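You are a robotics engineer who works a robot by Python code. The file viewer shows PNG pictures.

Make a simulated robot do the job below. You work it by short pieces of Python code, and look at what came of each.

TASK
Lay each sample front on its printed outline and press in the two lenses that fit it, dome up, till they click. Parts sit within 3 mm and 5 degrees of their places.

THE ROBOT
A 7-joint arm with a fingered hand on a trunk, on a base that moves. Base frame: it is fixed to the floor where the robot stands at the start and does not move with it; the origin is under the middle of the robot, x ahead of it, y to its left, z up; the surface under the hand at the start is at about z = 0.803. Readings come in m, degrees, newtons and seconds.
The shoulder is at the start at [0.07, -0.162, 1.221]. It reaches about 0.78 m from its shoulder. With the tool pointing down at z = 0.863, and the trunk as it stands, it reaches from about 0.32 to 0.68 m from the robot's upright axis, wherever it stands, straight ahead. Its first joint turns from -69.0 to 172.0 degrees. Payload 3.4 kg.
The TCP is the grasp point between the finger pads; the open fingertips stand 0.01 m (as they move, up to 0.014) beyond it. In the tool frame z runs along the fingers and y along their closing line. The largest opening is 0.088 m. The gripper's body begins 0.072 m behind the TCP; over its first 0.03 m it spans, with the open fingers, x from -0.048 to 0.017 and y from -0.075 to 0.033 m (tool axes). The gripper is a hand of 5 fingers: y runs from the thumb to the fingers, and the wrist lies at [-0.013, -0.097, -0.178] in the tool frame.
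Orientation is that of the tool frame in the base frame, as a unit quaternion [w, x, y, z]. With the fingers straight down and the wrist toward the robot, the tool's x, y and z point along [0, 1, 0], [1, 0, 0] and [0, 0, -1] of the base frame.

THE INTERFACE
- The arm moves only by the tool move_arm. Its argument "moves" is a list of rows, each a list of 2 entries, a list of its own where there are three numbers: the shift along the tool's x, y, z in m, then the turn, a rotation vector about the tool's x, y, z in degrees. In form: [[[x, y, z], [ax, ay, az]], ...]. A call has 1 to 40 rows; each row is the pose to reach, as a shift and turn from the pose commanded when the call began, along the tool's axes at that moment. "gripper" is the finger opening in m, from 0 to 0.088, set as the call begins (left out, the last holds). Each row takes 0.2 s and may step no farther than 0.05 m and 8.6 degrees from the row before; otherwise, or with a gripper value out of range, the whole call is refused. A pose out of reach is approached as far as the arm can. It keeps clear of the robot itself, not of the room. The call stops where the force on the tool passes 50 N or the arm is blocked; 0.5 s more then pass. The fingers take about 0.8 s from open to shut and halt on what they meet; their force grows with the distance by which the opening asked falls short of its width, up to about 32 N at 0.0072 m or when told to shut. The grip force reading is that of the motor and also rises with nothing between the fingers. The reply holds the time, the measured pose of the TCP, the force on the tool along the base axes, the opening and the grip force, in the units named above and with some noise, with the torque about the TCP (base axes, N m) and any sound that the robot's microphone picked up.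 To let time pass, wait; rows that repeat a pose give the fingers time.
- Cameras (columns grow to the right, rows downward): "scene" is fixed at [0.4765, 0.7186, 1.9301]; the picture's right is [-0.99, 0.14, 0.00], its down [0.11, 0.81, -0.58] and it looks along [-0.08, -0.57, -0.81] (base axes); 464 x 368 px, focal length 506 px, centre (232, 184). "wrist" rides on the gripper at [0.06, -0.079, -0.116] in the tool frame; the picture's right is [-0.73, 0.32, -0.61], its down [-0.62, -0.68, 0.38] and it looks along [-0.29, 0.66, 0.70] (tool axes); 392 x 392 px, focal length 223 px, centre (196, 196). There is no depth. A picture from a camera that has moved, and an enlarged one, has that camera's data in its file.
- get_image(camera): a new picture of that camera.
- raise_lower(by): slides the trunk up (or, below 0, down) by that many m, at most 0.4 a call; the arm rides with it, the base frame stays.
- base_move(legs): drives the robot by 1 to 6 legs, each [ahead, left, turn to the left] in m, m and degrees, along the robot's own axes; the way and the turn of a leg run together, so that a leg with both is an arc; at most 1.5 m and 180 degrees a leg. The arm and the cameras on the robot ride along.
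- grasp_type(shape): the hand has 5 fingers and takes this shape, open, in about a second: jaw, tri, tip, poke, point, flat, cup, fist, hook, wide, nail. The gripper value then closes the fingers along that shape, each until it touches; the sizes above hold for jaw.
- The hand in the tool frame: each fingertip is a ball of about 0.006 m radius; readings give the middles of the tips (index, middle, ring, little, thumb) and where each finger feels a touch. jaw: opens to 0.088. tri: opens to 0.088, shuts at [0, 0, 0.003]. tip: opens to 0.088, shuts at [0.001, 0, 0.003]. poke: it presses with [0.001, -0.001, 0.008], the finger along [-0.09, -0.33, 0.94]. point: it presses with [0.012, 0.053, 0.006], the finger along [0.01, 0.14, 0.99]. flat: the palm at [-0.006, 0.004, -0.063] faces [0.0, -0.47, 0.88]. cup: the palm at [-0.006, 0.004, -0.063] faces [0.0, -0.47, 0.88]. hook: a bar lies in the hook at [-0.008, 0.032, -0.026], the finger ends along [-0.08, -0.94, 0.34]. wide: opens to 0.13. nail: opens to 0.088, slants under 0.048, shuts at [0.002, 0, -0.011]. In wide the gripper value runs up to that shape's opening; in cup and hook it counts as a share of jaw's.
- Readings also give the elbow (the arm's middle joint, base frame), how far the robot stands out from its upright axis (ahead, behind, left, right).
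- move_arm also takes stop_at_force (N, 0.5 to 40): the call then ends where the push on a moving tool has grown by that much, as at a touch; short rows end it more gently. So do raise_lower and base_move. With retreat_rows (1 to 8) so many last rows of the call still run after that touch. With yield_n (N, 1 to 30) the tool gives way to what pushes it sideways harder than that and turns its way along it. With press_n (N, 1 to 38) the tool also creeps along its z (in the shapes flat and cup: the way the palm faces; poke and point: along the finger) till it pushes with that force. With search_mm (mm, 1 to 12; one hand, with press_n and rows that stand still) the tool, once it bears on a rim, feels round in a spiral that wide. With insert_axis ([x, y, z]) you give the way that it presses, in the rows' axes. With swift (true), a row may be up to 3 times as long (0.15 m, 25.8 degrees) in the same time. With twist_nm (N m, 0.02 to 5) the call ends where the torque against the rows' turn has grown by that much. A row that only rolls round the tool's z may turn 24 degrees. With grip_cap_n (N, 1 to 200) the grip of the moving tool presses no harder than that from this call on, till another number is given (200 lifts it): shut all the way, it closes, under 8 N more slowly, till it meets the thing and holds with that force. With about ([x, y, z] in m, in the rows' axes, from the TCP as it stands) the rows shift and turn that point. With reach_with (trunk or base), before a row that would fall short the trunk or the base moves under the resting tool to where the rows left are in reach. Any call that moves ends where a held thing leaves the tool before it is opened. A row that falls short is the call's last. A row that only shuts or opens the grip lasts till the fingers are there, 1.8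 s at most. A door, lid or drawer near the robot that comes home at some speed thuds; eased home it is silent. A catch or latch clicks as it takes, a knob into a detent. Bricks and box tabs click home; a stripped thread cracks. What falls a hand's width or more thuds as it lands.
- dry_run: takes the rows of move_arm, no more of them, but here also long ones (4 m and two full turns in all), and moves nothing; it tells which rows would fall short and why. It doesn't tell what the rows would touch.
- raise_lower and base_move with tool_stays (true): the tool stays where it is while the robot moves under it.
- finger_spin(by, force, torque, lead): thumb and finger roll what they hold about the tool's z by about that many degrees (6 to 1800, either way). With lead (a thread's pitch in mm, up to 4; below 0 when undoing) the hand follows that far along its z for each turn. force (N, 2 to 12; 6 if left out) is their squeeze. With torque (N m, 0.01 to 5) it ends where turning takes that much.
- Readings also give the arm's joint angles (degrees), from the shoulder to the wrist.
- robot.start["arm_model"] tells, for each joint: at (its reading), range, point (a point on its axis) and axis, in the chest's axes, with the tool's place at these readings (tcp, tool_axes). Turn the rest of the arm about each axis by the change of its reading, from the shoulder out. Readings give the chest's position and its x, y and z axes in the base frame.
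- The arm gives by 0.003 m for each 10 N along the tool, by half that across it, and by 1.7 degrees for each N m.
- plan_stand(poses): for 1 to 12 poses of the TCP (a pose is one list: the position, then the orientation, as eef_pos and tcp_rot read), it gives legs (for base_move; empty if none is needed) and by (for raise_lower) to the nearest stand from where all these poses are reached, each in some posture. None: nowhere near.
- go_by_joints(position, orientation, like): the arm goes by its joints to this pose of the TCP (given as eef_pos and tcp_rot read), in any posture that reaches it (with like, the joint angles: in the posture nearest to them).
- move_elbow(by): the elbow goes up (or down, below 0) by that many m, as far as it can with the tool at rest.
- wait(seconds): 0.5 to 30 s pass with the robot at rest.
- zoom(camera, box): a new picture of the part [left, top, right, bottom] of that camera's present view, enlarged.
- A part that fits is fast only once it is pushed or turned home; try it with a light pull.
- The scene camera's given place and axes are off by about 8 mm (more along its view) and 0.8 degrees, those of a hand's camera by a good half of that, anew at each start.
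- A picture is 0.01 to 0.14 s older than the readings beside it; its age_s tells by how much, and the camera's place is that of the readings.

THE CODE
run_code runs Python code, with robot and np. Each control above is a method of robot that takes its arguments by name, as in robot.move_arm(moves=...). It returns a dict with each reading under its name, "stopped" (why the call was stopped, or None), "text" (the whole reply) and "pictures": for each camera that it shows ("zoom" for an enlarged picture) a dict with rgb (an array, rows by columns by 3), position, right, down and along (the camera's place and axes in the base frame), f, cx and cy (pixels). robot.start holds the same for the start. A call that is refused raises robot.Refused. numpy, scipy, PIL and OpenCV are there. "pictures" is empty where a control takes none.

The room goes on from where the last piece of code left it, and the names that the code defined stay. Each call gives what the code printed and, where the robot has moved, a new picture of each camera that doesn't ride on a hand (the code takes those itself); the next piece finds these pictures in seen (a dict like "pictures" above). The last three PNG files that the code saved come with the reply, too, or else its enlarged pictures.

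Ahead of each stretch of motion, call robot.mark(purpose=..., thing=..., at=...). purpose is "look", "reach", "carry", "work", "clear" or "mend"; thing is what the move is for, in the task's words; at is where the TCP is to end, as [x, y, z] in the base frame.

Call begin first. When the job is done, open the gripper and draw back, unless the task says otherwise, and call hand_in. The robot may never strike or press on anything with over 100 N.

Request:
begin()

```text
The code runs in /workdir/runs/start0.
clock: 0.0
eef_pos: [0.4558, -0.3045, 1.087]
tcp_rot: [0.0, 0.707, 0.707, 0.001]
ft_force: [-0.2, 0.7, -1.1]
torque: [-0.03, 0.01, 0.05]
finger_gap: 0.0877
gripper_force: 0.1
shape: jaw
fingertips: [[0.0046, 0.049, 0.0021], [-0.0086, 0.0503, 0.0031], [-0.0228, 0.0504, -0.0006], [-0.0359, 0.0478, -0.0156], [0.0, -0.0506, 0.0007]]
joint angles: [-18.4, 146.7, -11.7, 121.8, 68.3, -8.6, 77.6]
elbow: [0.1767, -0.3358, 1.4543]
trunk travel left (down, up): [-0.707, 0.233]
robot x, y, heading: [-0.0021, -0.0023, -0.1]
stands out: [0.52, 0.261, 0.261, 0.406]
chest position: [0.001, -0.0022, 1.2194]
chest axes: [[1.0, 0.0, -0.0004], [0.0, 1.0, 0.0019], [0.0004, -0.0019, 1.0]]
at 0 s; pictures: scene
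```

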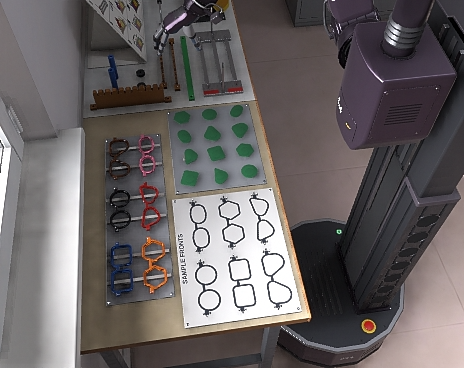

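```python
from PIL import Image
import cv2
print(robot.start.keys())
print(robot.start['arm_model'])
print(robot.start['text'])
p=robot.start['pictures']['scene']
print({k:v for k,v in p.items() if k!='rgb'})
Z={}
def zm(name,cam,box):
    r=robot.zoom(camera=cam,box=box)
    p=r['pictures']['zoom']
    Z[name]=p
    Image.fromarray(p['rgb']).save(name+'.png')
    print(name,p['rgb'].shape,{k:v for k,v in p.items() if k!='rgb'})
    return p
zm('fronts','scene',[90,125,190,315]);
zm('lenses','scene',[160,95,275,200]);
zm('sheet','scene',[165,180,310,335]);
```

```text
dict_keys(['stopped', 'text', 'clock', 'eef_pos', 'tcp_rot', 'ft_force', 'torque', 'finger_gap', 'gripper_force', 'shape', 'fingertips', 'joint angles', 'elbow', 'trunk travel left (down, up)', 'robot x, y, heading', 'stands out', 'chest position', 'chest axes', 'pictures', 'arm_model'])
{'at': [-18.44, 146.72, -11.71, 121.77, 68.33, -8.56, 77.6], 'range': [[-66.0, 170.0], [-23.0, 147.0], [-147.0, 147.0], [2.0, 144.0], [-164.0, 164.0], [-81.0, 81.0], [-172.0, 172.0]], 'point': [[0.0696, -0.0928, 0.0002], [0.0696, -0.1593, 0.0003], [0.094, -0.21, 0.0739], [0.1766, -0.3332, 0.2339], [0.2483, -0.3371, 0.1825], [0.3586, -0.3117, 0.0457], [0.3917, -0.3118, 0.0018]], 'axis': [[0.0, -1.0, 0.0019], [-0.9488, 0.0006, 0.3159], [0.2641, -0.5472, 0.7942], [0.3623, 0.8195, 0.4441], [0.6209, 0.1432, -0.7707], [0.7798, -0.2132, 0.5886], [0.602, -0.0023, -0.7985]], 'slides': [False, False, False, False, False, False, False], 'tcp': [0.4555, -0.2996, -0.1321], 'tool_axes': [[0.0002, 1.0, -0.0028], [1.0, -0.0002, 0.0003], [0.0002, -0.0028, -1.0]]}
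clock: 0.0
eef_pos: [0.4558, -0.3045, 1.087]
tcp_rot: [0.0, 0.707, 0.707, 0.001]
ft_force: [-0.2, 0.7, -1.1]
torque: [-0.03, 0.01, 0.05]
finger_gap: 0.0877
gripper_force: 0.1
shape: jaw
fingertips: [[0.0046, 0.049, 0.0021], [-0.0086, 0.0503, 0.0031], [-0.0228, 0.0504, -0.0006], [-0.0359, 0.0478, -0.0156], [0.0, -0.0506, 0.0007]]
joint angles: [-18.4, 146.7, -11.7, 121.8, 68.3, -8.6, 77.6]
elbow: [0.1767, -0.3358, 1.4543]
trunk travel left (down, up): [-0.707, 0.233]
robot x, y, heading: [-0.0021, -0.0023, -0.1]
stands out: [0.52, 0.261, 0.261, 0.406]
chest position: [0.001, -0.0022, 1.2194]
chest axes: [[1.0, 0.0, -0.0004], [0.0, 1.0, 0.0019], [0.0004, -0.0019, 1.0]]
{'position': array([0.4765, 0.7186, 1.9301]), 'right': array([-0.9908,  0.1355,  0.    ]), 'down': array([ 0.1104,  0.8072, -0.5798]), 'along': array([-0.0786, -0.5745, -0.8147]), 'f': 505.5, 'cx': 232.0, 'cy': 184.0, 'age_s': 0.028}
fronts (368, 464, 3) {'position': array([0.4765, 0.7186, 1.9301]), 'right': array([-0.9908,  0.1355,  0.    ]), 'down': array([ 0.1104,  0.8072, -0.5798]), 'along': array([-0.0786, -0.5745, -0.8147]), 'f': 979.1, 'cx': 410.2, 'cy': 114.3, 'age_s': 0.028}
lenses (368, 464, 3) {'position': array([0.4765, 0.7186, 1.9301]), 'right': array([-0.9908,  0.1355,  0.    ]), 'down': array([ 0.1104,  0.8072, -0.5798]), 'along': array([-0.0786, -0.5745, -0.8147]), 'f': 1771.8, 'cx': 282.8, 'cy': 311.9, 'age_s': 0.028}
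sheet (368, 464, 3) {'position': array([0.4765, 0.7186, 1.9301]), 'right': array([-0.9908,  0.1355,  0.    ]), 'down': array([ 0.1104,  0.8072, -0.5798]), 'along': array([-0.0786, -0.5745, -0.8147]), 'f': 1200.2, 'cx': 218.9, 'cy': 9.5, 'age_s': 0.028}
at 0 s; pictures: fronts.png, lenses.png, sheet.png
```

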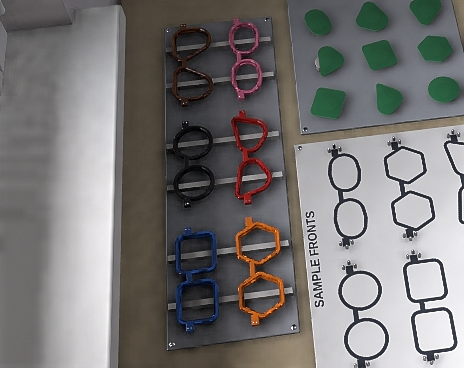

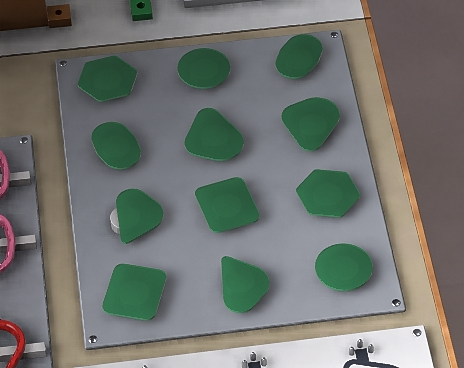

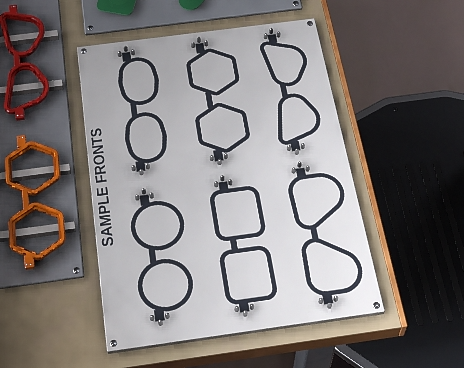

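```python
def proj(p,P):
    P=np.asarray(P,float); d=P-p['position']
    z=d@p['along']
    return np.stack([p['cx']+p['f']*(d@p['right'])/z, p['cy']+p['f']*(d@p['down'])/z],-1)
def ray(p,uv):
    uv=np.asarray(uv,float)
    return p['along']+((uv[...,0:1]-p['cx'])/p['f'])*p['right']+((uv[...,1:2]-p['cy'])/p['f'])*p['down']
def back(p,uv,z):
    d=ray(p,uv); t=(z-p['position'][2])/d[...,2:3]
    return p['position']+t*d
def mosaic(cam,box,S=6,base=None):
    base=base or robot.get_image(camera=cam)['pictures'][cam]
    H,W=base['rgb'].shape[:2]
    w,h=W/S,H/S
    l,t,r,b=box
    OW,OH=int((r-l)*S),int((b-t)*S)
    acc=np.zeros((OH,OW,3),np.float32); ws=np.zeros((OH,OW,1),np.float32)
    out=dict(base); out['f']=base['f']*S; out['cx']=(base['cx']-l)*S; out['cy']=(base['cy']-t)*S
    nx=int(np.ceil(max(r-l-w,0)/(w*0.85)))+1; ny=int(np.ceil(max(b-t-h,0)/(h*0.85)))+1
    for y in np.linspace(t,max(t,b-h),ny):
        for x in np.linspace(l,max(l,r-w),nx):
            p=robot.zoom(camera=cam,box=[float(x),float(y),float(x+w),float(y+h)])['pictures']['zoom']
            s=out['f']/p['f']
            M=np.array([[s,0,out['cx']-s*p['cx']+0.5*(s-1)],[0,s,out['cy']-s*p['cy']+0.5*(s-1)]])
            hh,ww=p['rgb'].shape[:2]
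            wt=np.minimum.outer(np.minimum(np.arange(hh)+1,hh-np.arange(hh)),np.minimum(np.arange(ww)+1,ww-np.arange(ww))).astype(np.float32)
            wt=np.minimum(wt,30)
            acc+=cv2.warpAffine(p['rgb'].astype(np.float32)*wt[...,None],M,(OW,OH))
            ws+=cv2.warpAffine(wt,M,(OW,OH))[...,None]
    out['rgb']=(acc/np.maximum(ws,1e-6)).clip(0,255).astype(np.uint8)
    return out
def topview(p,xr,yr,z,res=0.0004):
    # picture: up = +x, left = +y
    xs=np.arange(xr[1],xr[0],-res); ys=np.arange(yr[1],yr[0],-res)
    X,Y=np.meshgrid(xs,ys,indexing='ij')
    uv=proj(p,np.stack([X,Y,np.full_like(X,z)],-1)).astype(np.float32)-0.5
    return cv2.remap(p['rgb'],uv[...,0],uv[...,1],cv2.INTER_CUBIC)
def save(n,a): Image.fromarray(a).save(n+'.png')
import time
t0=time.time()
M0=mosaic('scene',[90,90,320,340])
print(time.time()-t0)
save('m0',M0['rgb'])
print(back(p,[[106,137],[160,133],[174,296],[107,305],[169,112],[248,103],[266,183],[178,194],[173,198],[272,188],[301,312],[184,329]],0.803))
```

```text
9.898019552230835
[[ 0.71072288 -0.29373534  0.803     ]
 [ 0.55308722 -0.28782314  0.803     ]
 [ 0.54765502  0.22720495  0.803     ]
 [ 0.70444265  0.22828377  0.803     ]
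 [ 0.52138875 -0.36884557  0.803     ]
 [ 0.27717001 -0.37377236  0.803     ]
 [ 0.27497942 -0.06690091  0.803     ]
 [ 0.5166445  -0.0631225   0.803     ]
 [ 0.53090406 -0.05195793  0.803     ]
 [ 0.26171366 -0.04820606  0.803     ]
 [ 0.25859968  0.30643831  0.803     ]
 [ 0.53067083  0.30978685  0.803     ]]
at 0 s; pictures: m0.png
```

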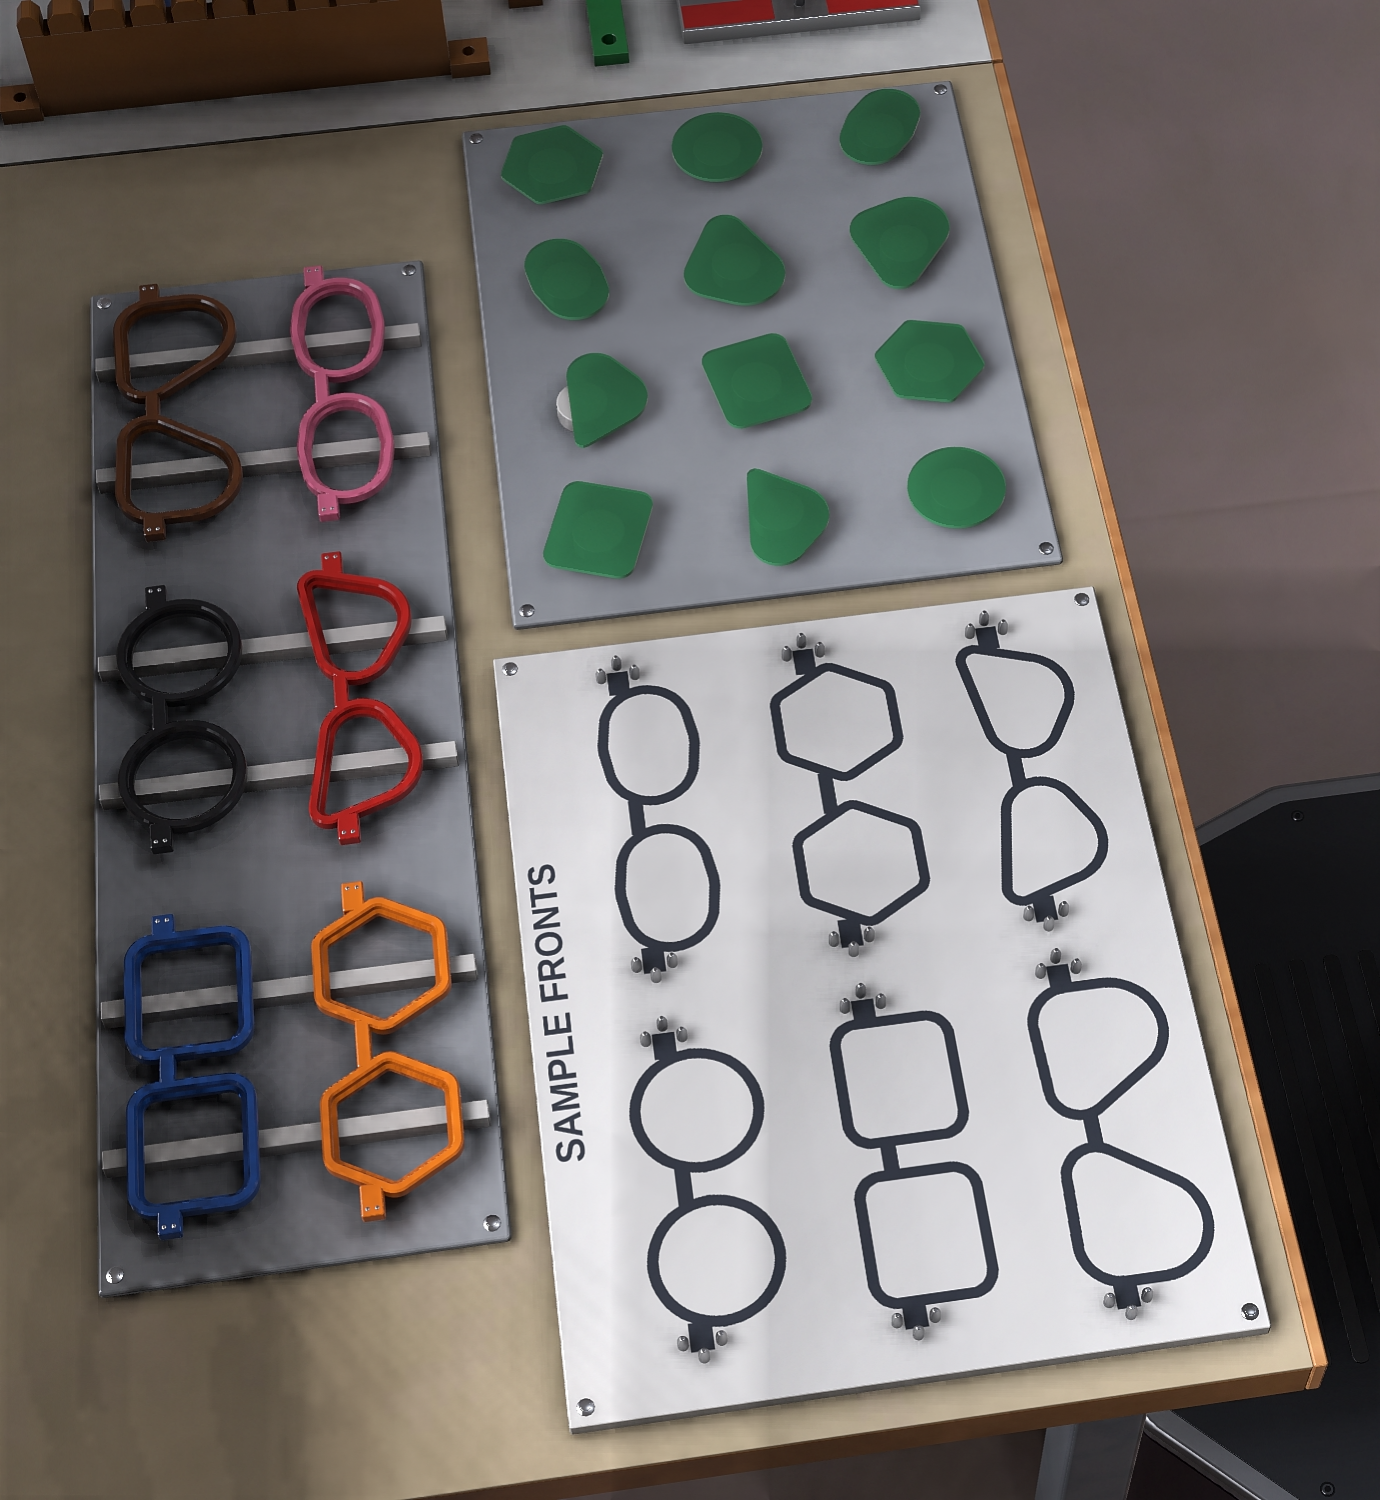

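```python
T0=topview(M0,[0.22,0.74],[-0.40,0.34],0.808,0.0005)
save('t0',T0)
w=robot.get_image(camera='wrist')['pictures']['wrist']
print({k:v for k,v in w.items() if k!='rgb'})
W0=mosaic('wrist',[0,0,392,392],S=3,base=w)
save('w0',W0['rgb'])
s=robot.get_image(camera='scene')['pictures']['scene']
S0=mosaic('scene',[0,0,464,368],S=3,base=s)
save('s0',S0['rgb'])
```

```text
{'position': array([ 0.3779, -0.2448,  1.202 ]), 'right': array([ 0.3219, -0.7267,  0.6069]), 'down': array([-0.6816, -0.6228, -0.3842]), 'along': array([ 0.6572, -0.29  , -0.6958]), 'f': 222.9, 'cx': 196.0, 'cy': 196.0, 'age_s': 0.022}
at 0 s; pictures: t0.png, w0.png, s0.png
```

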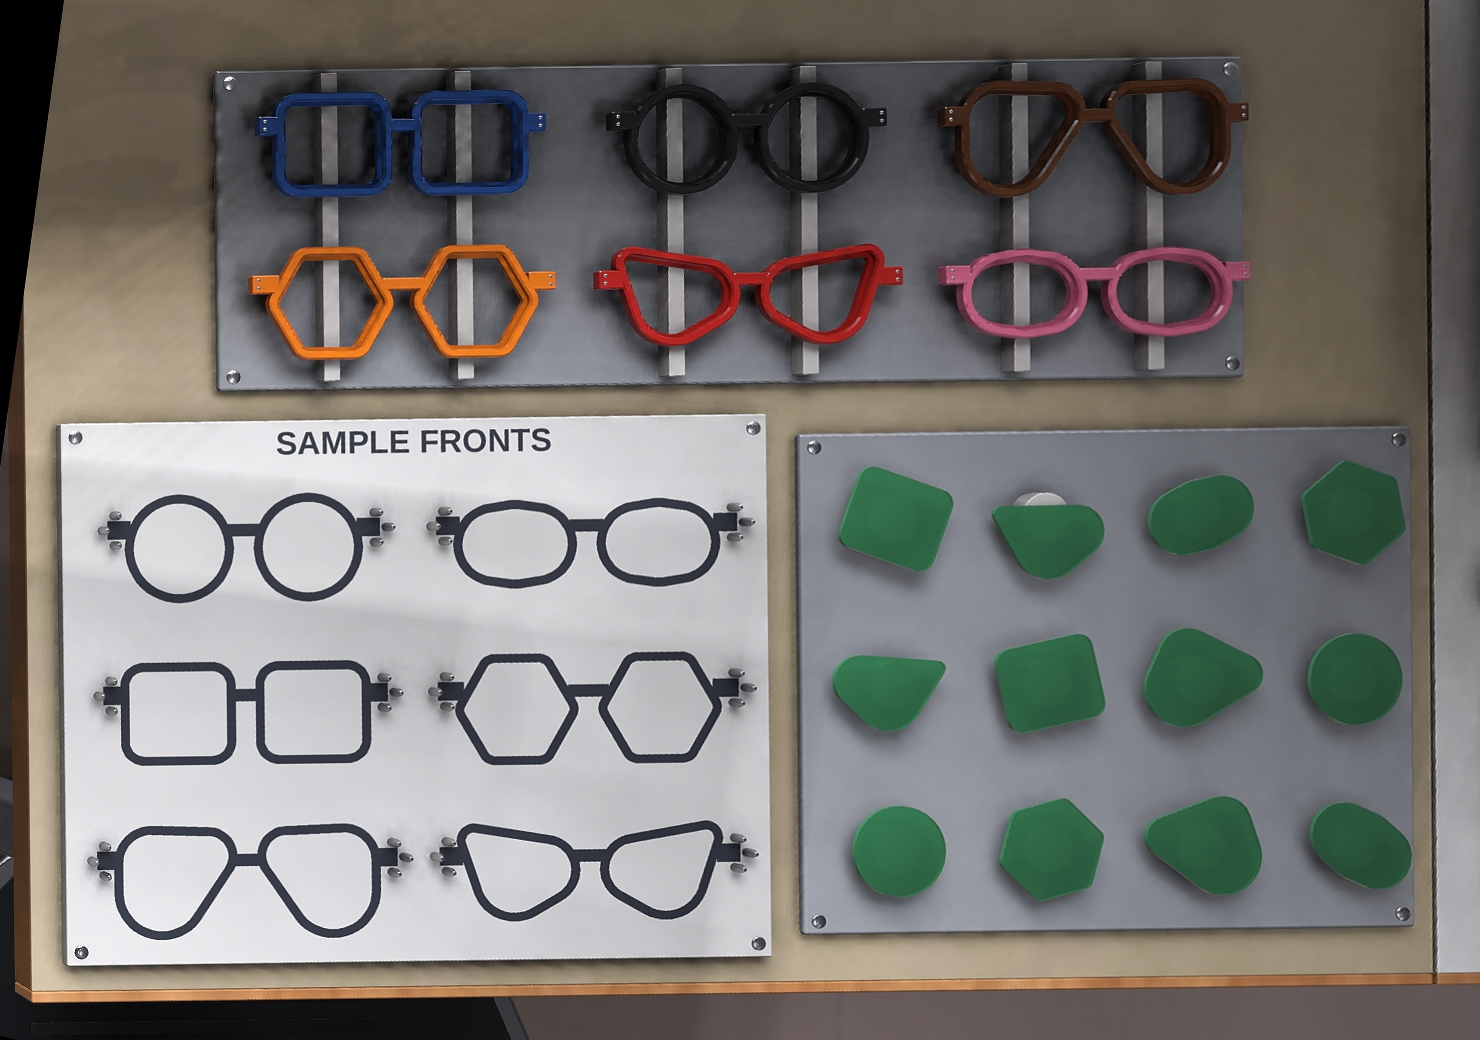

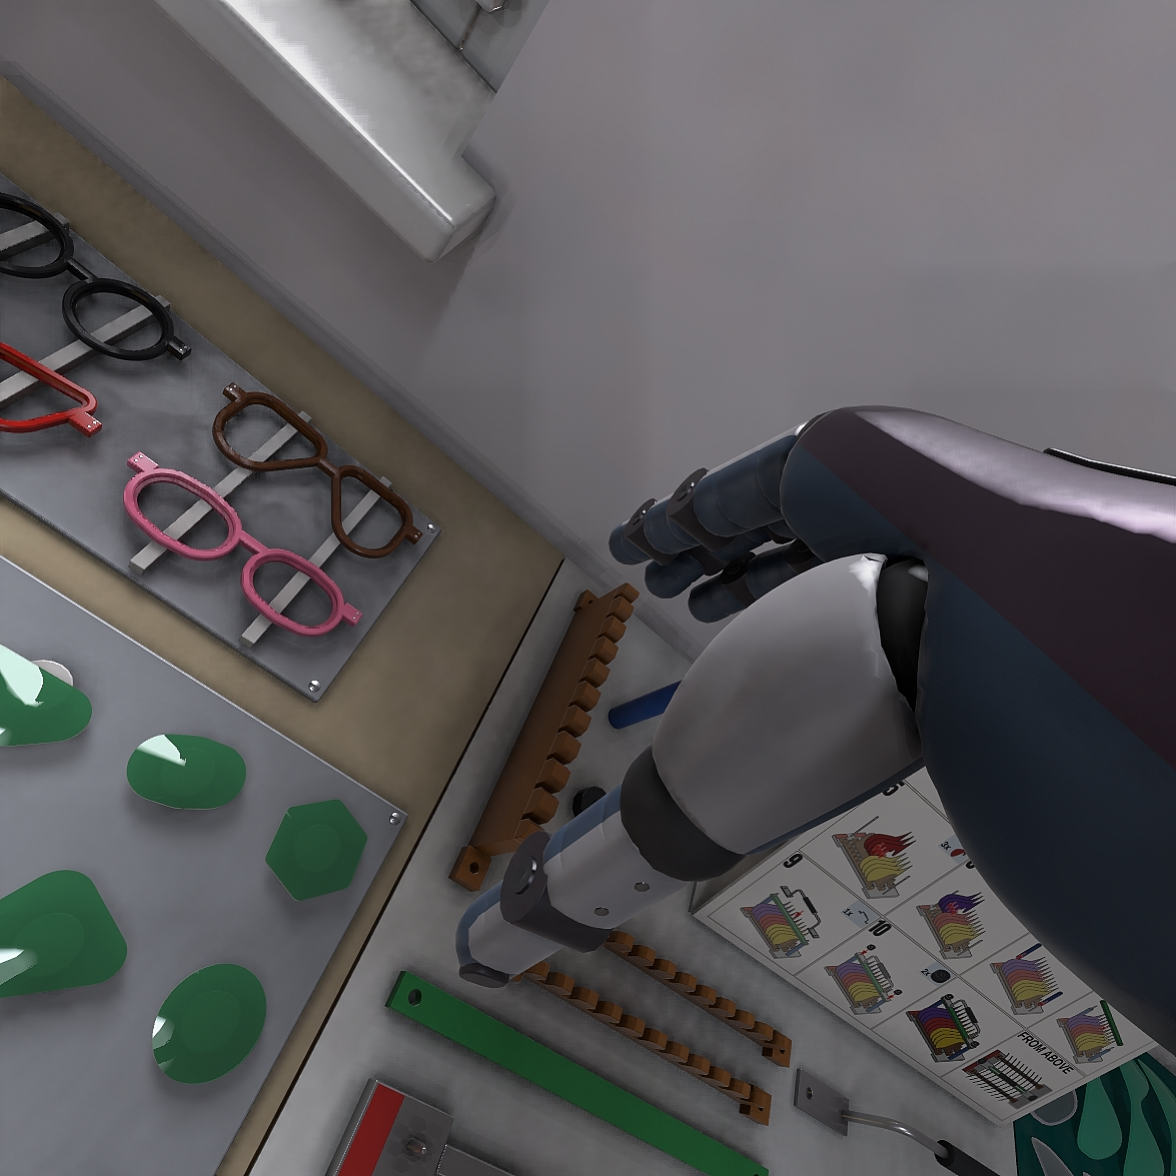

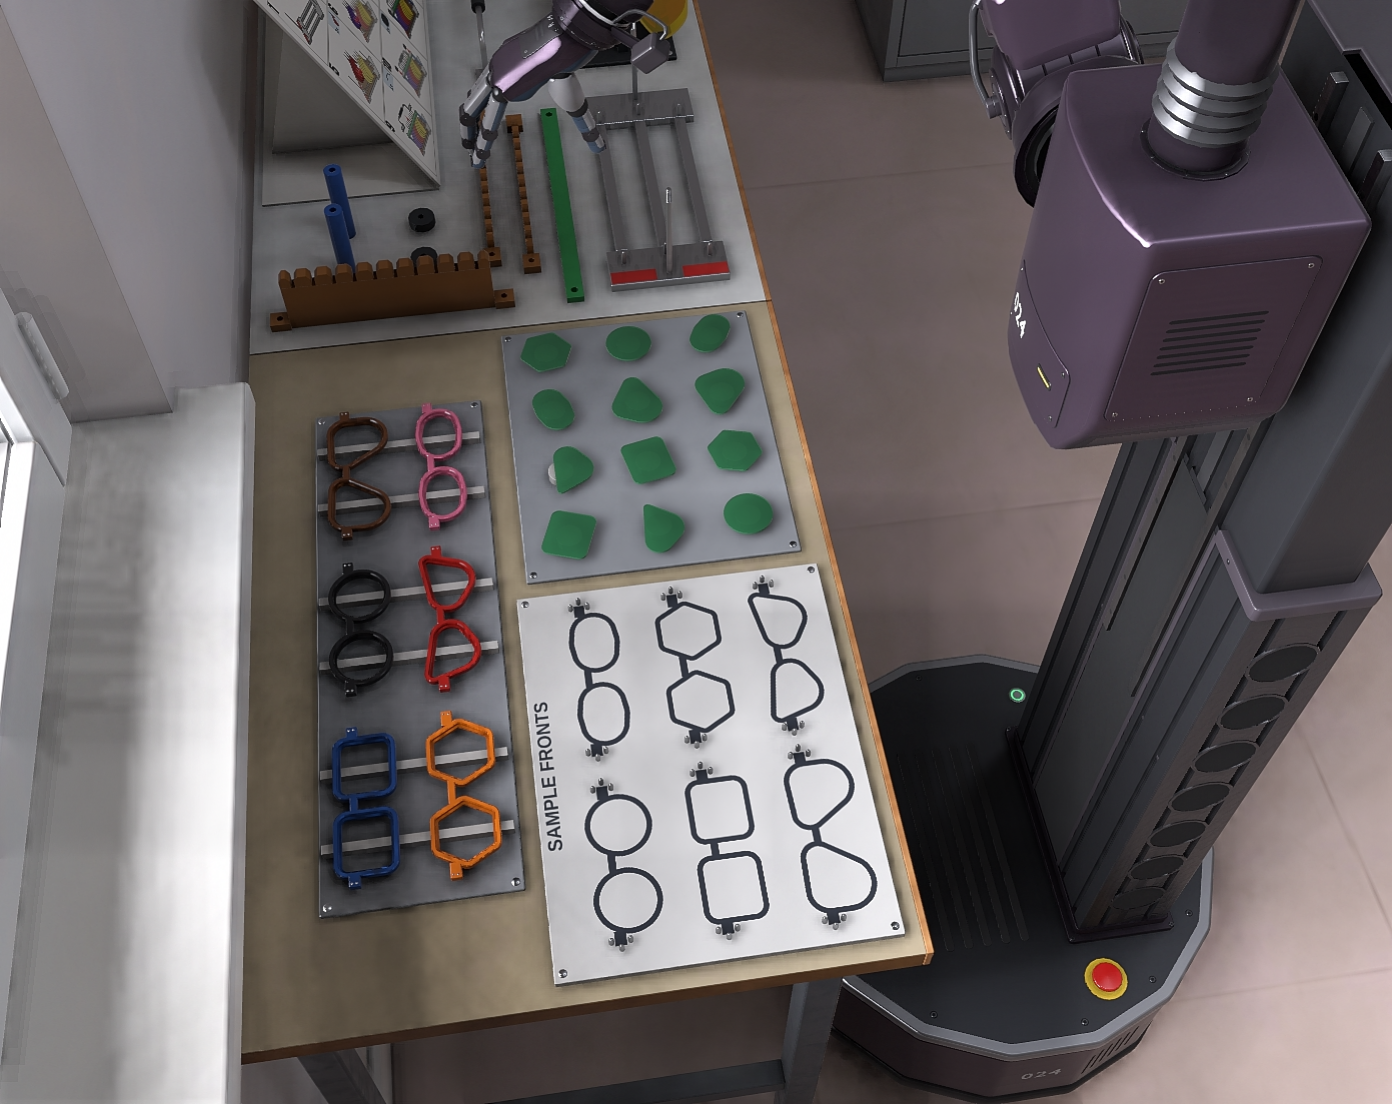

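```python
W6=mosaic('wrist',[0,50,160,392],S=6,base=w)
save('w6',W6['rgb'])
def crop(p,box,s=2):
    a=p['rgb'][box[1]:box[3],box[0]:box[2]]
    return cv2.resize(a,None,fx=s,fy=s,interpolation=cv2.INTER_CUBIC)
save('c1',crop(M0,[480,70,1070,620],2.4))
save('c2',crop(M0,[80,520,720,1000],2.4))
```

```text
at 0 s; pictures: c1.png, c2.png
```

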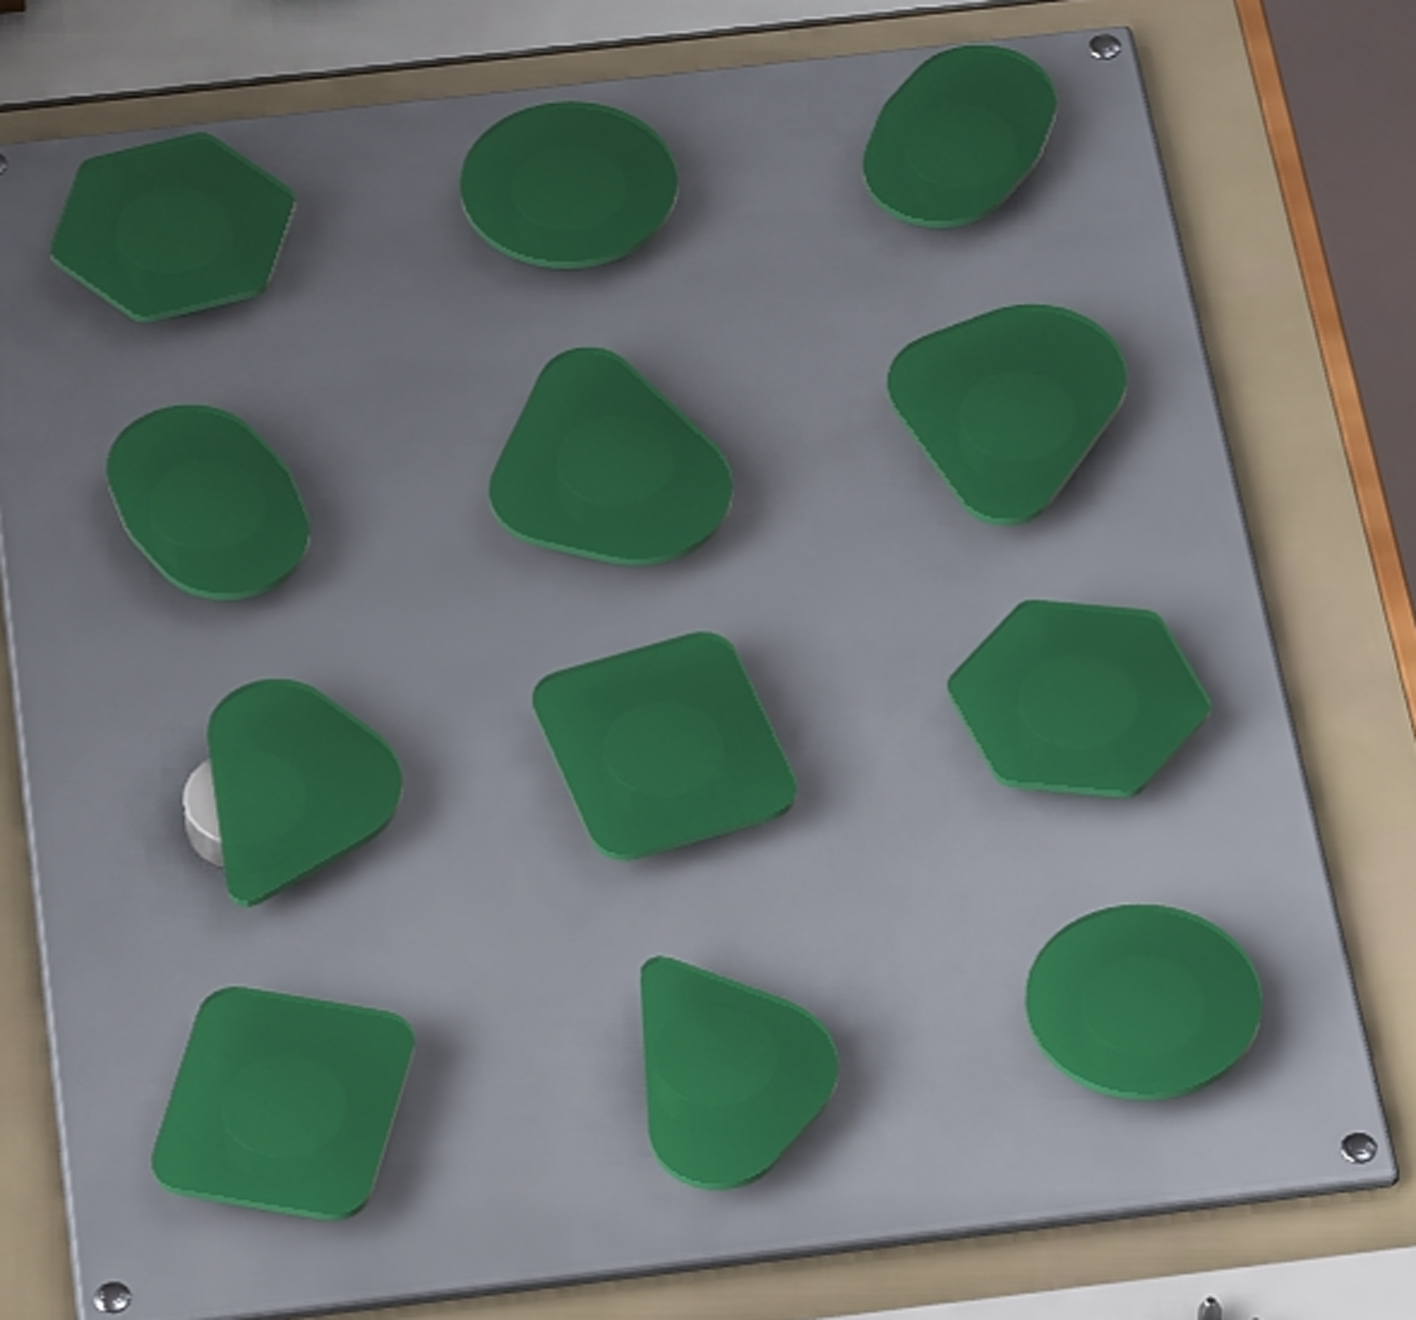

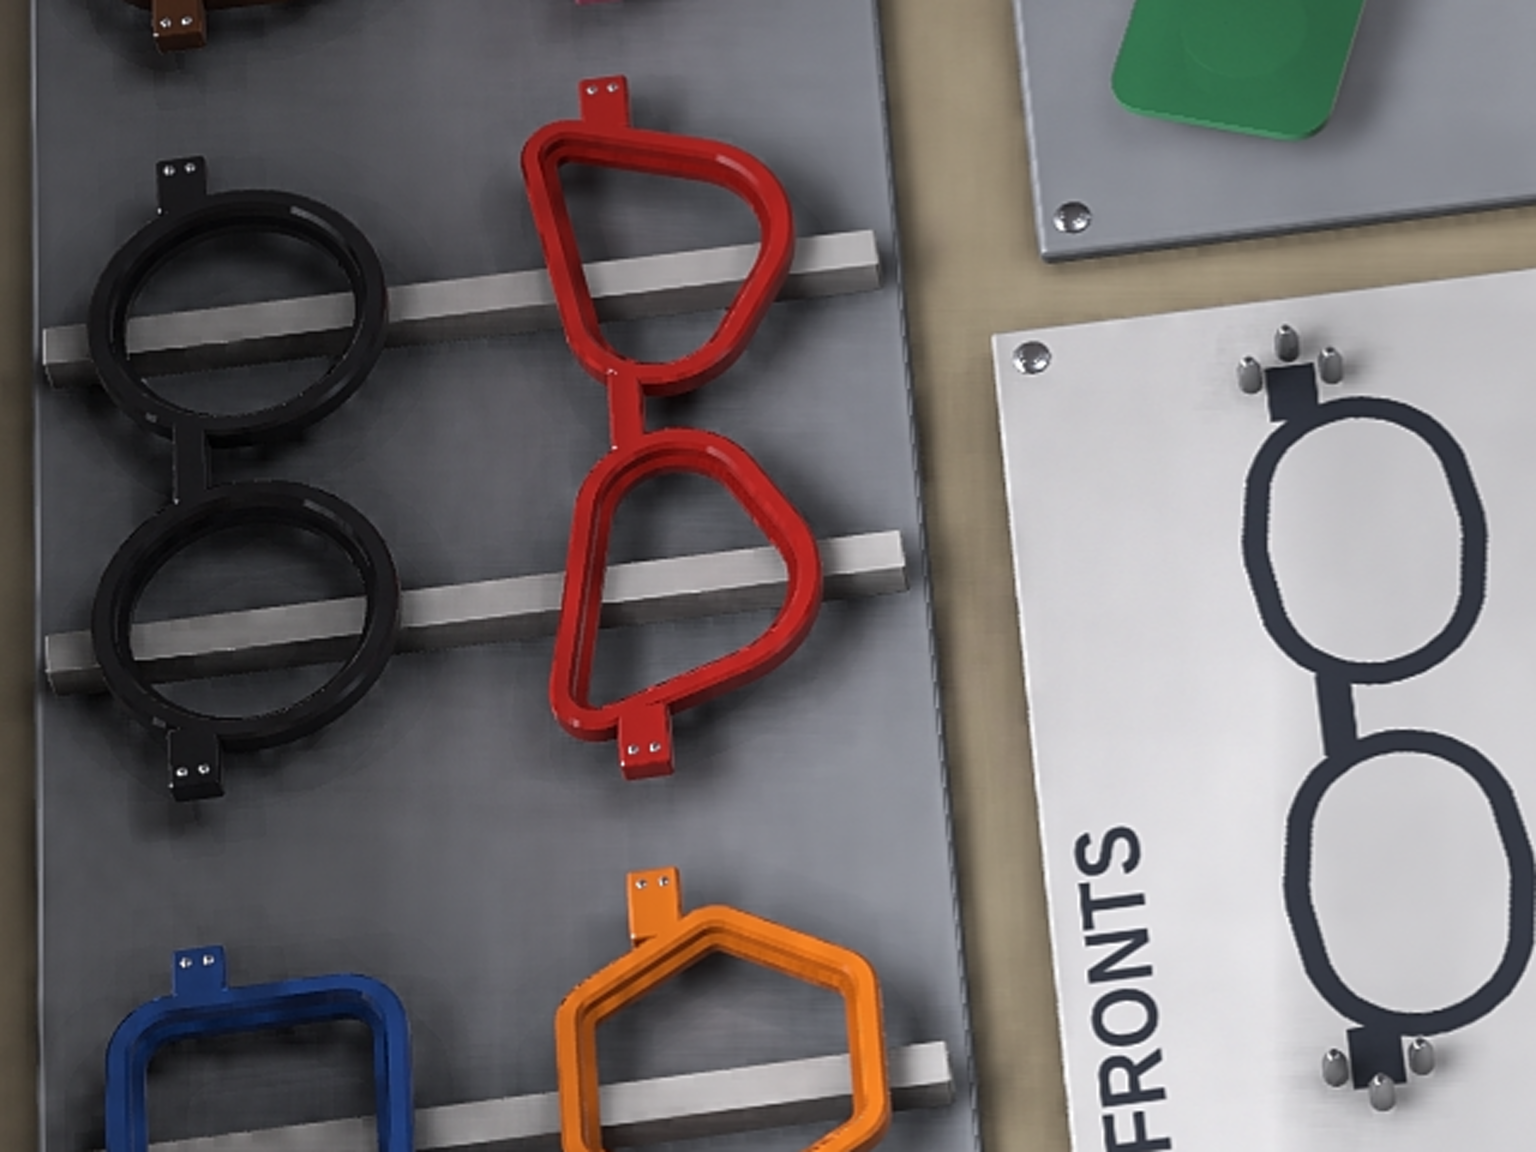

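View /workdir/runs/start0/w6.png

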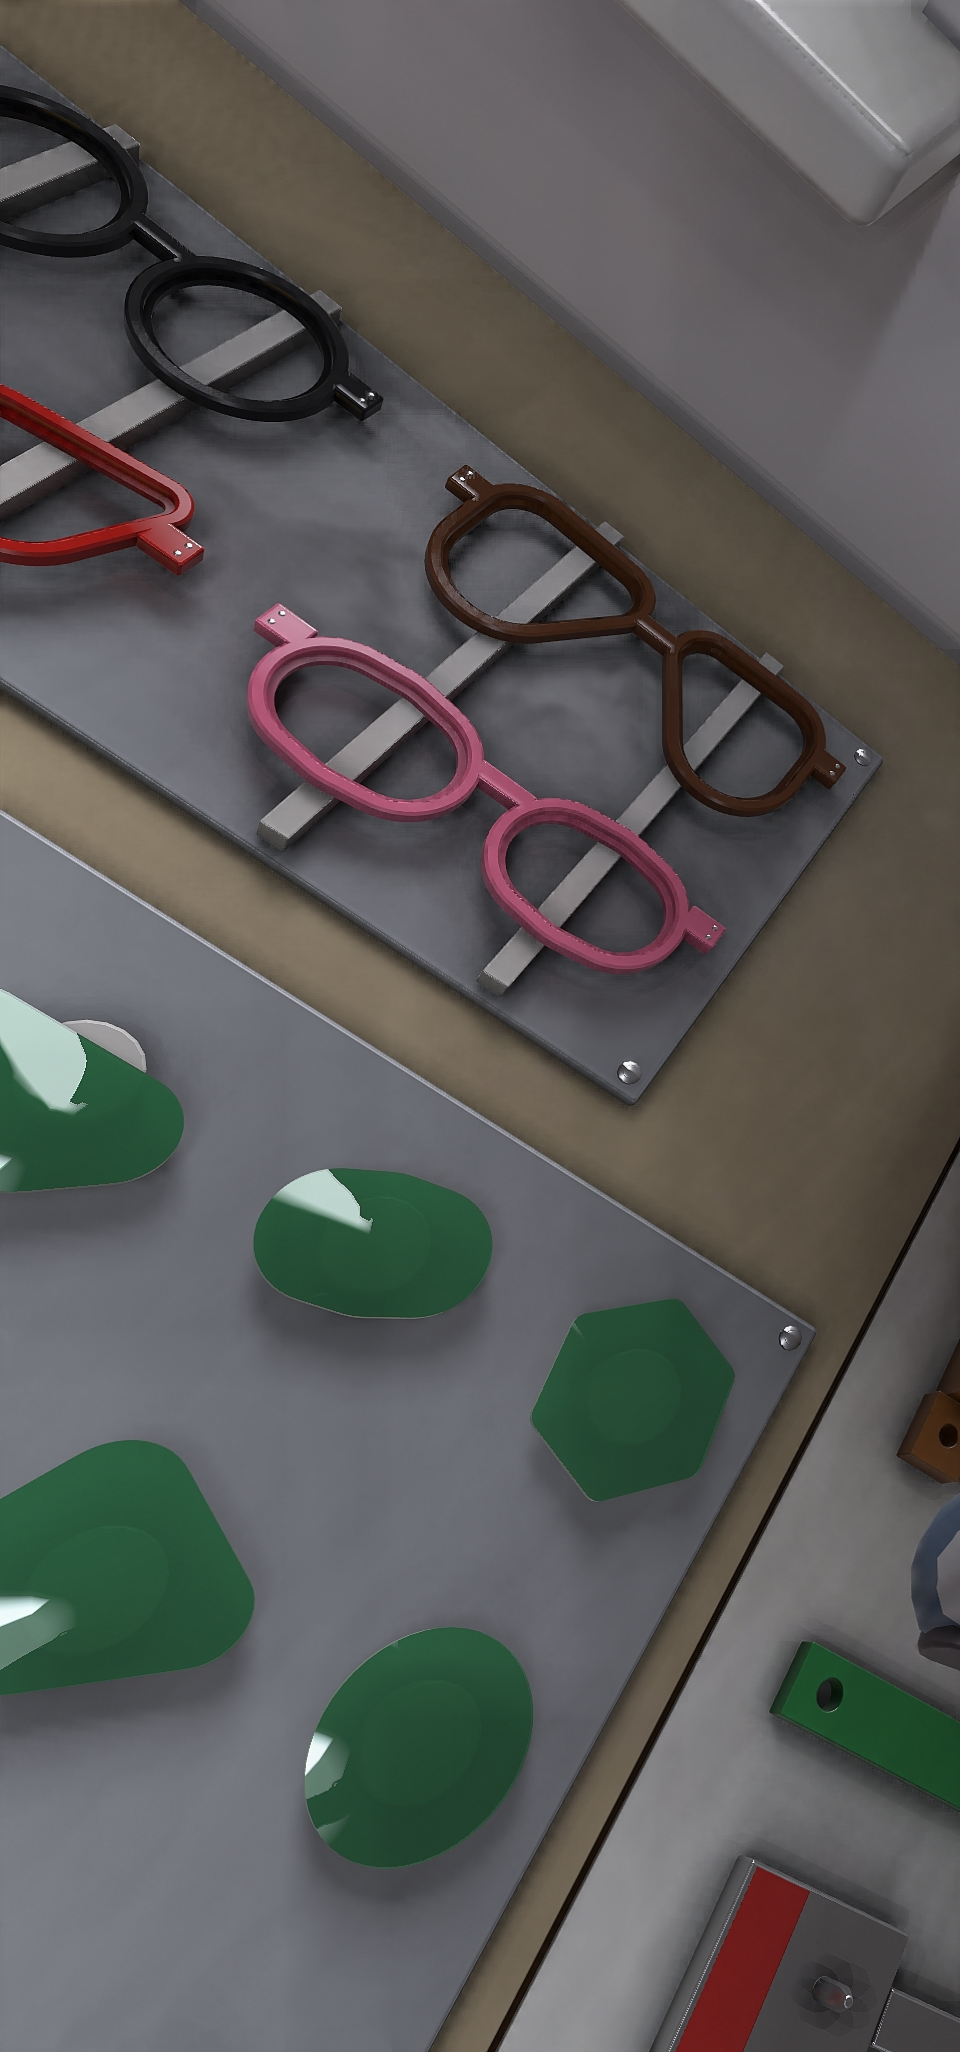

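```python
from scipy.spatial.transform import Rotation as Rot
np.set_printoptions(precision=4,suppress=True,linewidth=160)
def tri(obs):
    A=np.zeros((3,3));b=np.zeros(3)
    for p,uv in obs:
        d=ray(p,uv);d/=np.linalg.norm(d);Q=np.eye(3)-np.outer(d,d);A+=Q;b+=Q@p['position']
    P=np.linalg.solve(A,b)
    e=[np.linalg.norm(np.cross(P-p['position'],ray(p,uv)/np.linalg.norm(ray(p,uv)))) for p,uv in obs]
    return P,np.array(e)
print('sill',tri([(S0,[250,385]),(W0,[432,240])]))
print('sill2',tri([(S0,[172,410]),(W0,[497,92])]))
print('screw',tri([(M0,[408,270]),(W6,[629,1072])]))
print('screw',tri([(M0,[104,302]),(W6,[862,756])]))
print('screw',tri([(M0,[476,138]),(W6,[790,1337])]))
print('rivet',tri([(M0,[313,272]),(W6,[711,932])]))
print('rivet',tri([(M0,[328,508]),(W6,[277,617])]))
print('hex',tri([(M0,[552,164]),(W6,[633,1397])]))
for i in range(4):
    r=robot.get_image(camera='wrist'); print(r.keys() if i==0 else '',r['pictures']['wrist']['position'],r['pictures']['wrist']['along'],r.get('eef_pos'),r.get('tcp_rot'))
R0=np.array([[0,1,0],[1,0,0],[0,0,-1.]]).T
def Ryaw(a): return Rot.from_euler('z',a,degrees=True).as_matrix()@R0
def q2R(q): return Rot.from_quat([q[1],q[2],q[3],q[0]]).as_matrix()
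def R2q(R):
    q=Rot.from_matrix(R).as_quat(); return [q[3],q[0],q[1],q[2]]
cmdP=np.array(robot.start['eef_pos']); cmdR=R0.copy()
def row(P,R):
    return [list(map(float,cmdR.T@(np.array(P)-cmdP))),list(map(float,Rot.from_matrix(cmdR.T@R).as_rotvec(degrees=True)))]
for nm,P in dict(blue=[0.67,0.14,0.82],blueL=[0.67,0.175,0.82],brown=[0.675,-0.21,0.82],avi=[0.30,0.25,0.815],cat=[0.30,0.01,0.815],l1=[0.315,-0.11,0.82],l2=[0.315,-0.33,0.82]).items():
    r=robot.dry_run(moves=[row([P[0],P[1],0.9],R0),row(P,R0)])
    print(nm,r['text'])
```

```text
sill (array([ 0.7282, -0.1729,  0.9703]), array([0.0066, 0.0066]))
sill2 (array([ 0.7903, -0.1374,  1.0105]), array([0.011, 0.011]))
screw (array([ 0.555 , -0.2809,  0.7986]), array([0.0054, 0.0054]))
screw (array([ 0.7041, -0.2788,  0.8   ]), array([0.0042, 0.0042]))
screw (array([ 0.5162, -0.3665,  0.7968]), array([0.0054, 0.0054]))
rivet (array([ 0.6007, -0.2736,  0.8125]), array([0.0045, 0.0045]))
rivet (array([ 0.5974, -0.1267,  0.817 ]), array([0.0049, 0.0049]))
hex (array([ 0.4781, -0.3326,  0.8087]), array([0.0063, 0.0063]))
dict_keys(['stopped', 'text', 'taken', 'pictures']) [ 0.3779 -0.2448  1.202 ] [ 0.6572 -0.29   -0.6958] None None
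 [ 0.3779 -0.2448  1.202 ] [ 0.6572 -0.29   -0.6958] None None
 [ 0.3779 -0.2448  1.202 ] [ 0.6572 -0.29   -0.6958] None None
 [ 0.3779 -0.2448  1.202 ] [ 0.6572 -0.29   -0.6958] None None
blue would fall short: row 1, 2 (row 1: joint 1, 2 at its end (1 is at the shoulder); short by 0.301 m and 0.0 degrees; no clear posture reaches the last pose from here; it does with the base 0.1 m ahead and 0.0 to the left and the trunk moved by -0.15; with reach_with the robot looks for a place from which the rows are in reach)
fingertips at the last pose, as now bent (base frame): [[0.719, 0.147, 0.818], [0.72, 0.133, 0.817], [0.72, 0.119, 0.82], [0.718, 0.106, 0.836], [0.62, 0.142, 0.819]]
blueL would fall short: row 1, 2 (row 1: joint 1, 2 at its end (1 is at the shoulder); short by 0.329 m and 0.0 degrees; no clear posture reaches the last pose from here; it does with the base 0.1 m ahead and 0.0 to the left and the trunk moved by -0.15; with reach_with the robot looks for a place from which the rows are in reach)
fingertips at the last pose, as now bent (base frame): [[0.719, 0.182, 0.818], [0.72, 0.168, 0.817], [0.72, 0.154, 0.82], [0.718, 0.141, 0.836], [0.62, 0.177, 0.819]]
brown would fall short: row 1, 2 (row 1: joint 1, 2 at its end (1 is at the shoulder); short by 0.095 m and 0.0 degrees; another posture of the arm reaches the last pose; with reach_with the robot looks for a place from which the rows are in reach)
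fingertips at the last pose, as now bent (base frame): [[0.724, -0.203, 0.818], [0.725, -0.217, 0.817], [0.725, -0.231, 0.82], [0.723, -0.244, 0.836], [0.625, -0.208, 0.819]]
avi would fall short: row 1, 2 (row 1: joint 1, 2, 4 at its end (1 is at the shoulder); short by 0.354 m and 0.0 degrees; no clear posture reaches the last pose from here; it does with the base -0.071 m ahead and 0.071 to the left; it does with the tool turned by [11.0, 11.0, 0.0] degrees about the base axes; with reach_with the robot looks for a place from which the rows are in reach)
fingertips at the last pose, as now bent (base frame): [[0.349, 0.257, 0.813], [0.35, 0.243, 0.812], [0.35, 0.229, 0.815], [0.348, 0.216, 0.831], [0.25, 0.252, 0.814]]
cat would fall short: row 1, 2 (row 1: joint 4 at its end (1 is at the shoulder); short by 0.249 m and 0.0 degrees; the last pose is in reach with the trunk moved by 0.05 m; with reach_with the robot looks for a place from which the rows are in reach)
fingertips at the last pose, as now bent (base frame): [[0.349, 0.017, 0.813], [0.35, 0.003, 0.812], [0.35, -0.011, 0.815], [0.348, -0.024, 0.831], [0.25, 0.012, 0.814]]
l1 would fall short: row 1, 2 (row 1: joint 4 at its end (1 is at the shoulder); short by 0.161 m and 0.0 degrees; another posture of the arm reaches the last pose; with reach_with the robot looks for a place from which the rows are in reach)
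fingertips at the last pose, as now bent (base frame): [[0.364, -0.103, 0.818], [0.365, -0.117, 0.817], [0.365, -0.131, 0.82], [0.363, -0.144, 0.836], [0.265, -0.108, 0.819]]
l2 every row is in reach
fingertips at the last pose, as now bent (base frame): [[0.364, -0.323, 0.818], [0.365, -0.337, 0.817], [0.365, -0.351, 0.82], [0.363, -0.364, 0.836], [0.265, -0.328, 0.819]]
at 0 s; pictures: scene
```

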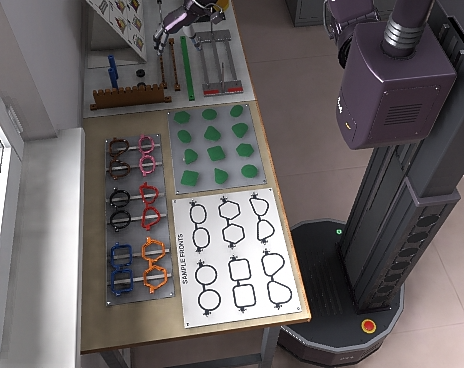

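```python
AM=robot.start['arm_model']
q0=np.array(AM['at']); QR=np.array(AM['range']); JP=np.array(AM['point']); JA=np.array(AM['axis']); JA/=np.linalg.norm(JA,axis=1)[:,None]
TCP0=np.array(AM['tcp']); TR0=Rot.from_matrix(np.array(AM['tool_axes']).T).as_matrix()
def rod(a,t):
    K=np.array([[0,-a[2],a[1]],[a[2],0,-a[0]],[-a[1],a[0],0]]); return np.eye(3)+np.sin(t)*K+(1-np.cos(t))*K@K
def fk(q,jac=False):
    R=np.eye(3);t=np.zeros(3);ax=[];pt=[]
    for i in range(7):
        ax.append(R@JA[i]);pt.append(R@JP[i]+t)
        Ri=rod(JA[i],np.radians(q[i]-q0[i])); ti=JP[i]-Ri@JP[i]
        t=R@ti+t; R=R@Ri
    P=R@TCP0+t; Rt=R@TR0
    if not jac: return P,Rt,np.array(pt)
    J=np.array([np.r_[np.cross(a,P-p),a] for a,p in zip(ax,pt)]).T
    return P,Rt,np.array(pt),J
P,Rt,pt=fk(q0); print(pt); 
# shoulder / wrist centres
print(np.linalg.norm(pt[3]-pt[1]),np.linalg.norm(pt[5]-pt[3]), Rt.T@(pt[5]-P))
def ik(P,R,q,it=60,center=0.0):
    q=q.copy()
    for k in range(it):
        p,r,pt,J=fk(q,True)
        e=np.r_[P-p,Rot.from_matrix(R@r.T).as_rotvec()*0.3]
        Jw=J.copy();Jw[3:]*=0.3
        free=np.ones(7,bool)
        for _ in range(3):
            Jf=Jw*free
            dq=Jf.T@np.linalg.solve(Jf@Jf.T+1e-4*np.eye(6),e)
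            if center:
                u=(q-QR.mean(1))/(np.diff(QR,axis=1)[:,0]/2)
                g=-center*u**5*free
                dq+=g-Jf.T@np.linalg.solve(Jf@Jf.T+1e-6*np.eye(6),Jf@g)
            qn=q+np.degrees(dq)
            bad=((qn<QR[:,0])&(q<=QR[:,0]+1e-6))|((qn>QR[:,1])&(q>=QR[:,1]-1e-6))
            if not (bad&free).any(): break
            free&=~bad
        dq*=min(1,0.3/(np.abs(dq).max()+1e-9))
        q=np.clip(q+np.degrees(dq),QR[:,0],QR[:,1])
        if not center and np.linalg.norm(e)<2e-4: break
    return q,np.linalg.norm(e)
def pose(P,a=0): return list(map(float,P))+list(map(float,R2q(Ryaw(a))))
pts=[[0.67,0.14,0.82],[0.675,-0.21,0.82],[0.30,0.22,0.815],[0.30,0.04,0.815],[0.315,-0.11,0.82],[0.315,-0.33,0.82]]
for a in [0,30,60,90]:
    print(a,robot.plan_stand(poses=[pose(P,a) for P in pts])['text'])
```

```text
[[ 0.0696 -0.0928  0.0002]
 [ 0.0696 -0.1593  0.0003]
 [ 0.094  -0.21    0.0739]
 [ 0.1766 -0.3332  0.2339]
 [ 0.2483 -0.3371  0.1825]
 [ 0.3586 -0.3117  0.0457]
 [ 0.3917 -0.3118  0.0018]]
0.3102566195909444 0.2626889605598225 [-0.0126 -0.0969 -0.1778]
0 legs: None
by: None
30 legs: [[0.075, -0.075, 0.0], [0.0, 0.0, 60.0]]
by: 0.0
60 legs: [[0.15, 0.0, 0.0], [0.0, 0.0, 30.0]]
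by: 0.0
90 legs: [[0.15, 0.0, 0.0], [0.0, 0.0, 15.0]]
by: 0.0
at 0 s; pictures: scene
```

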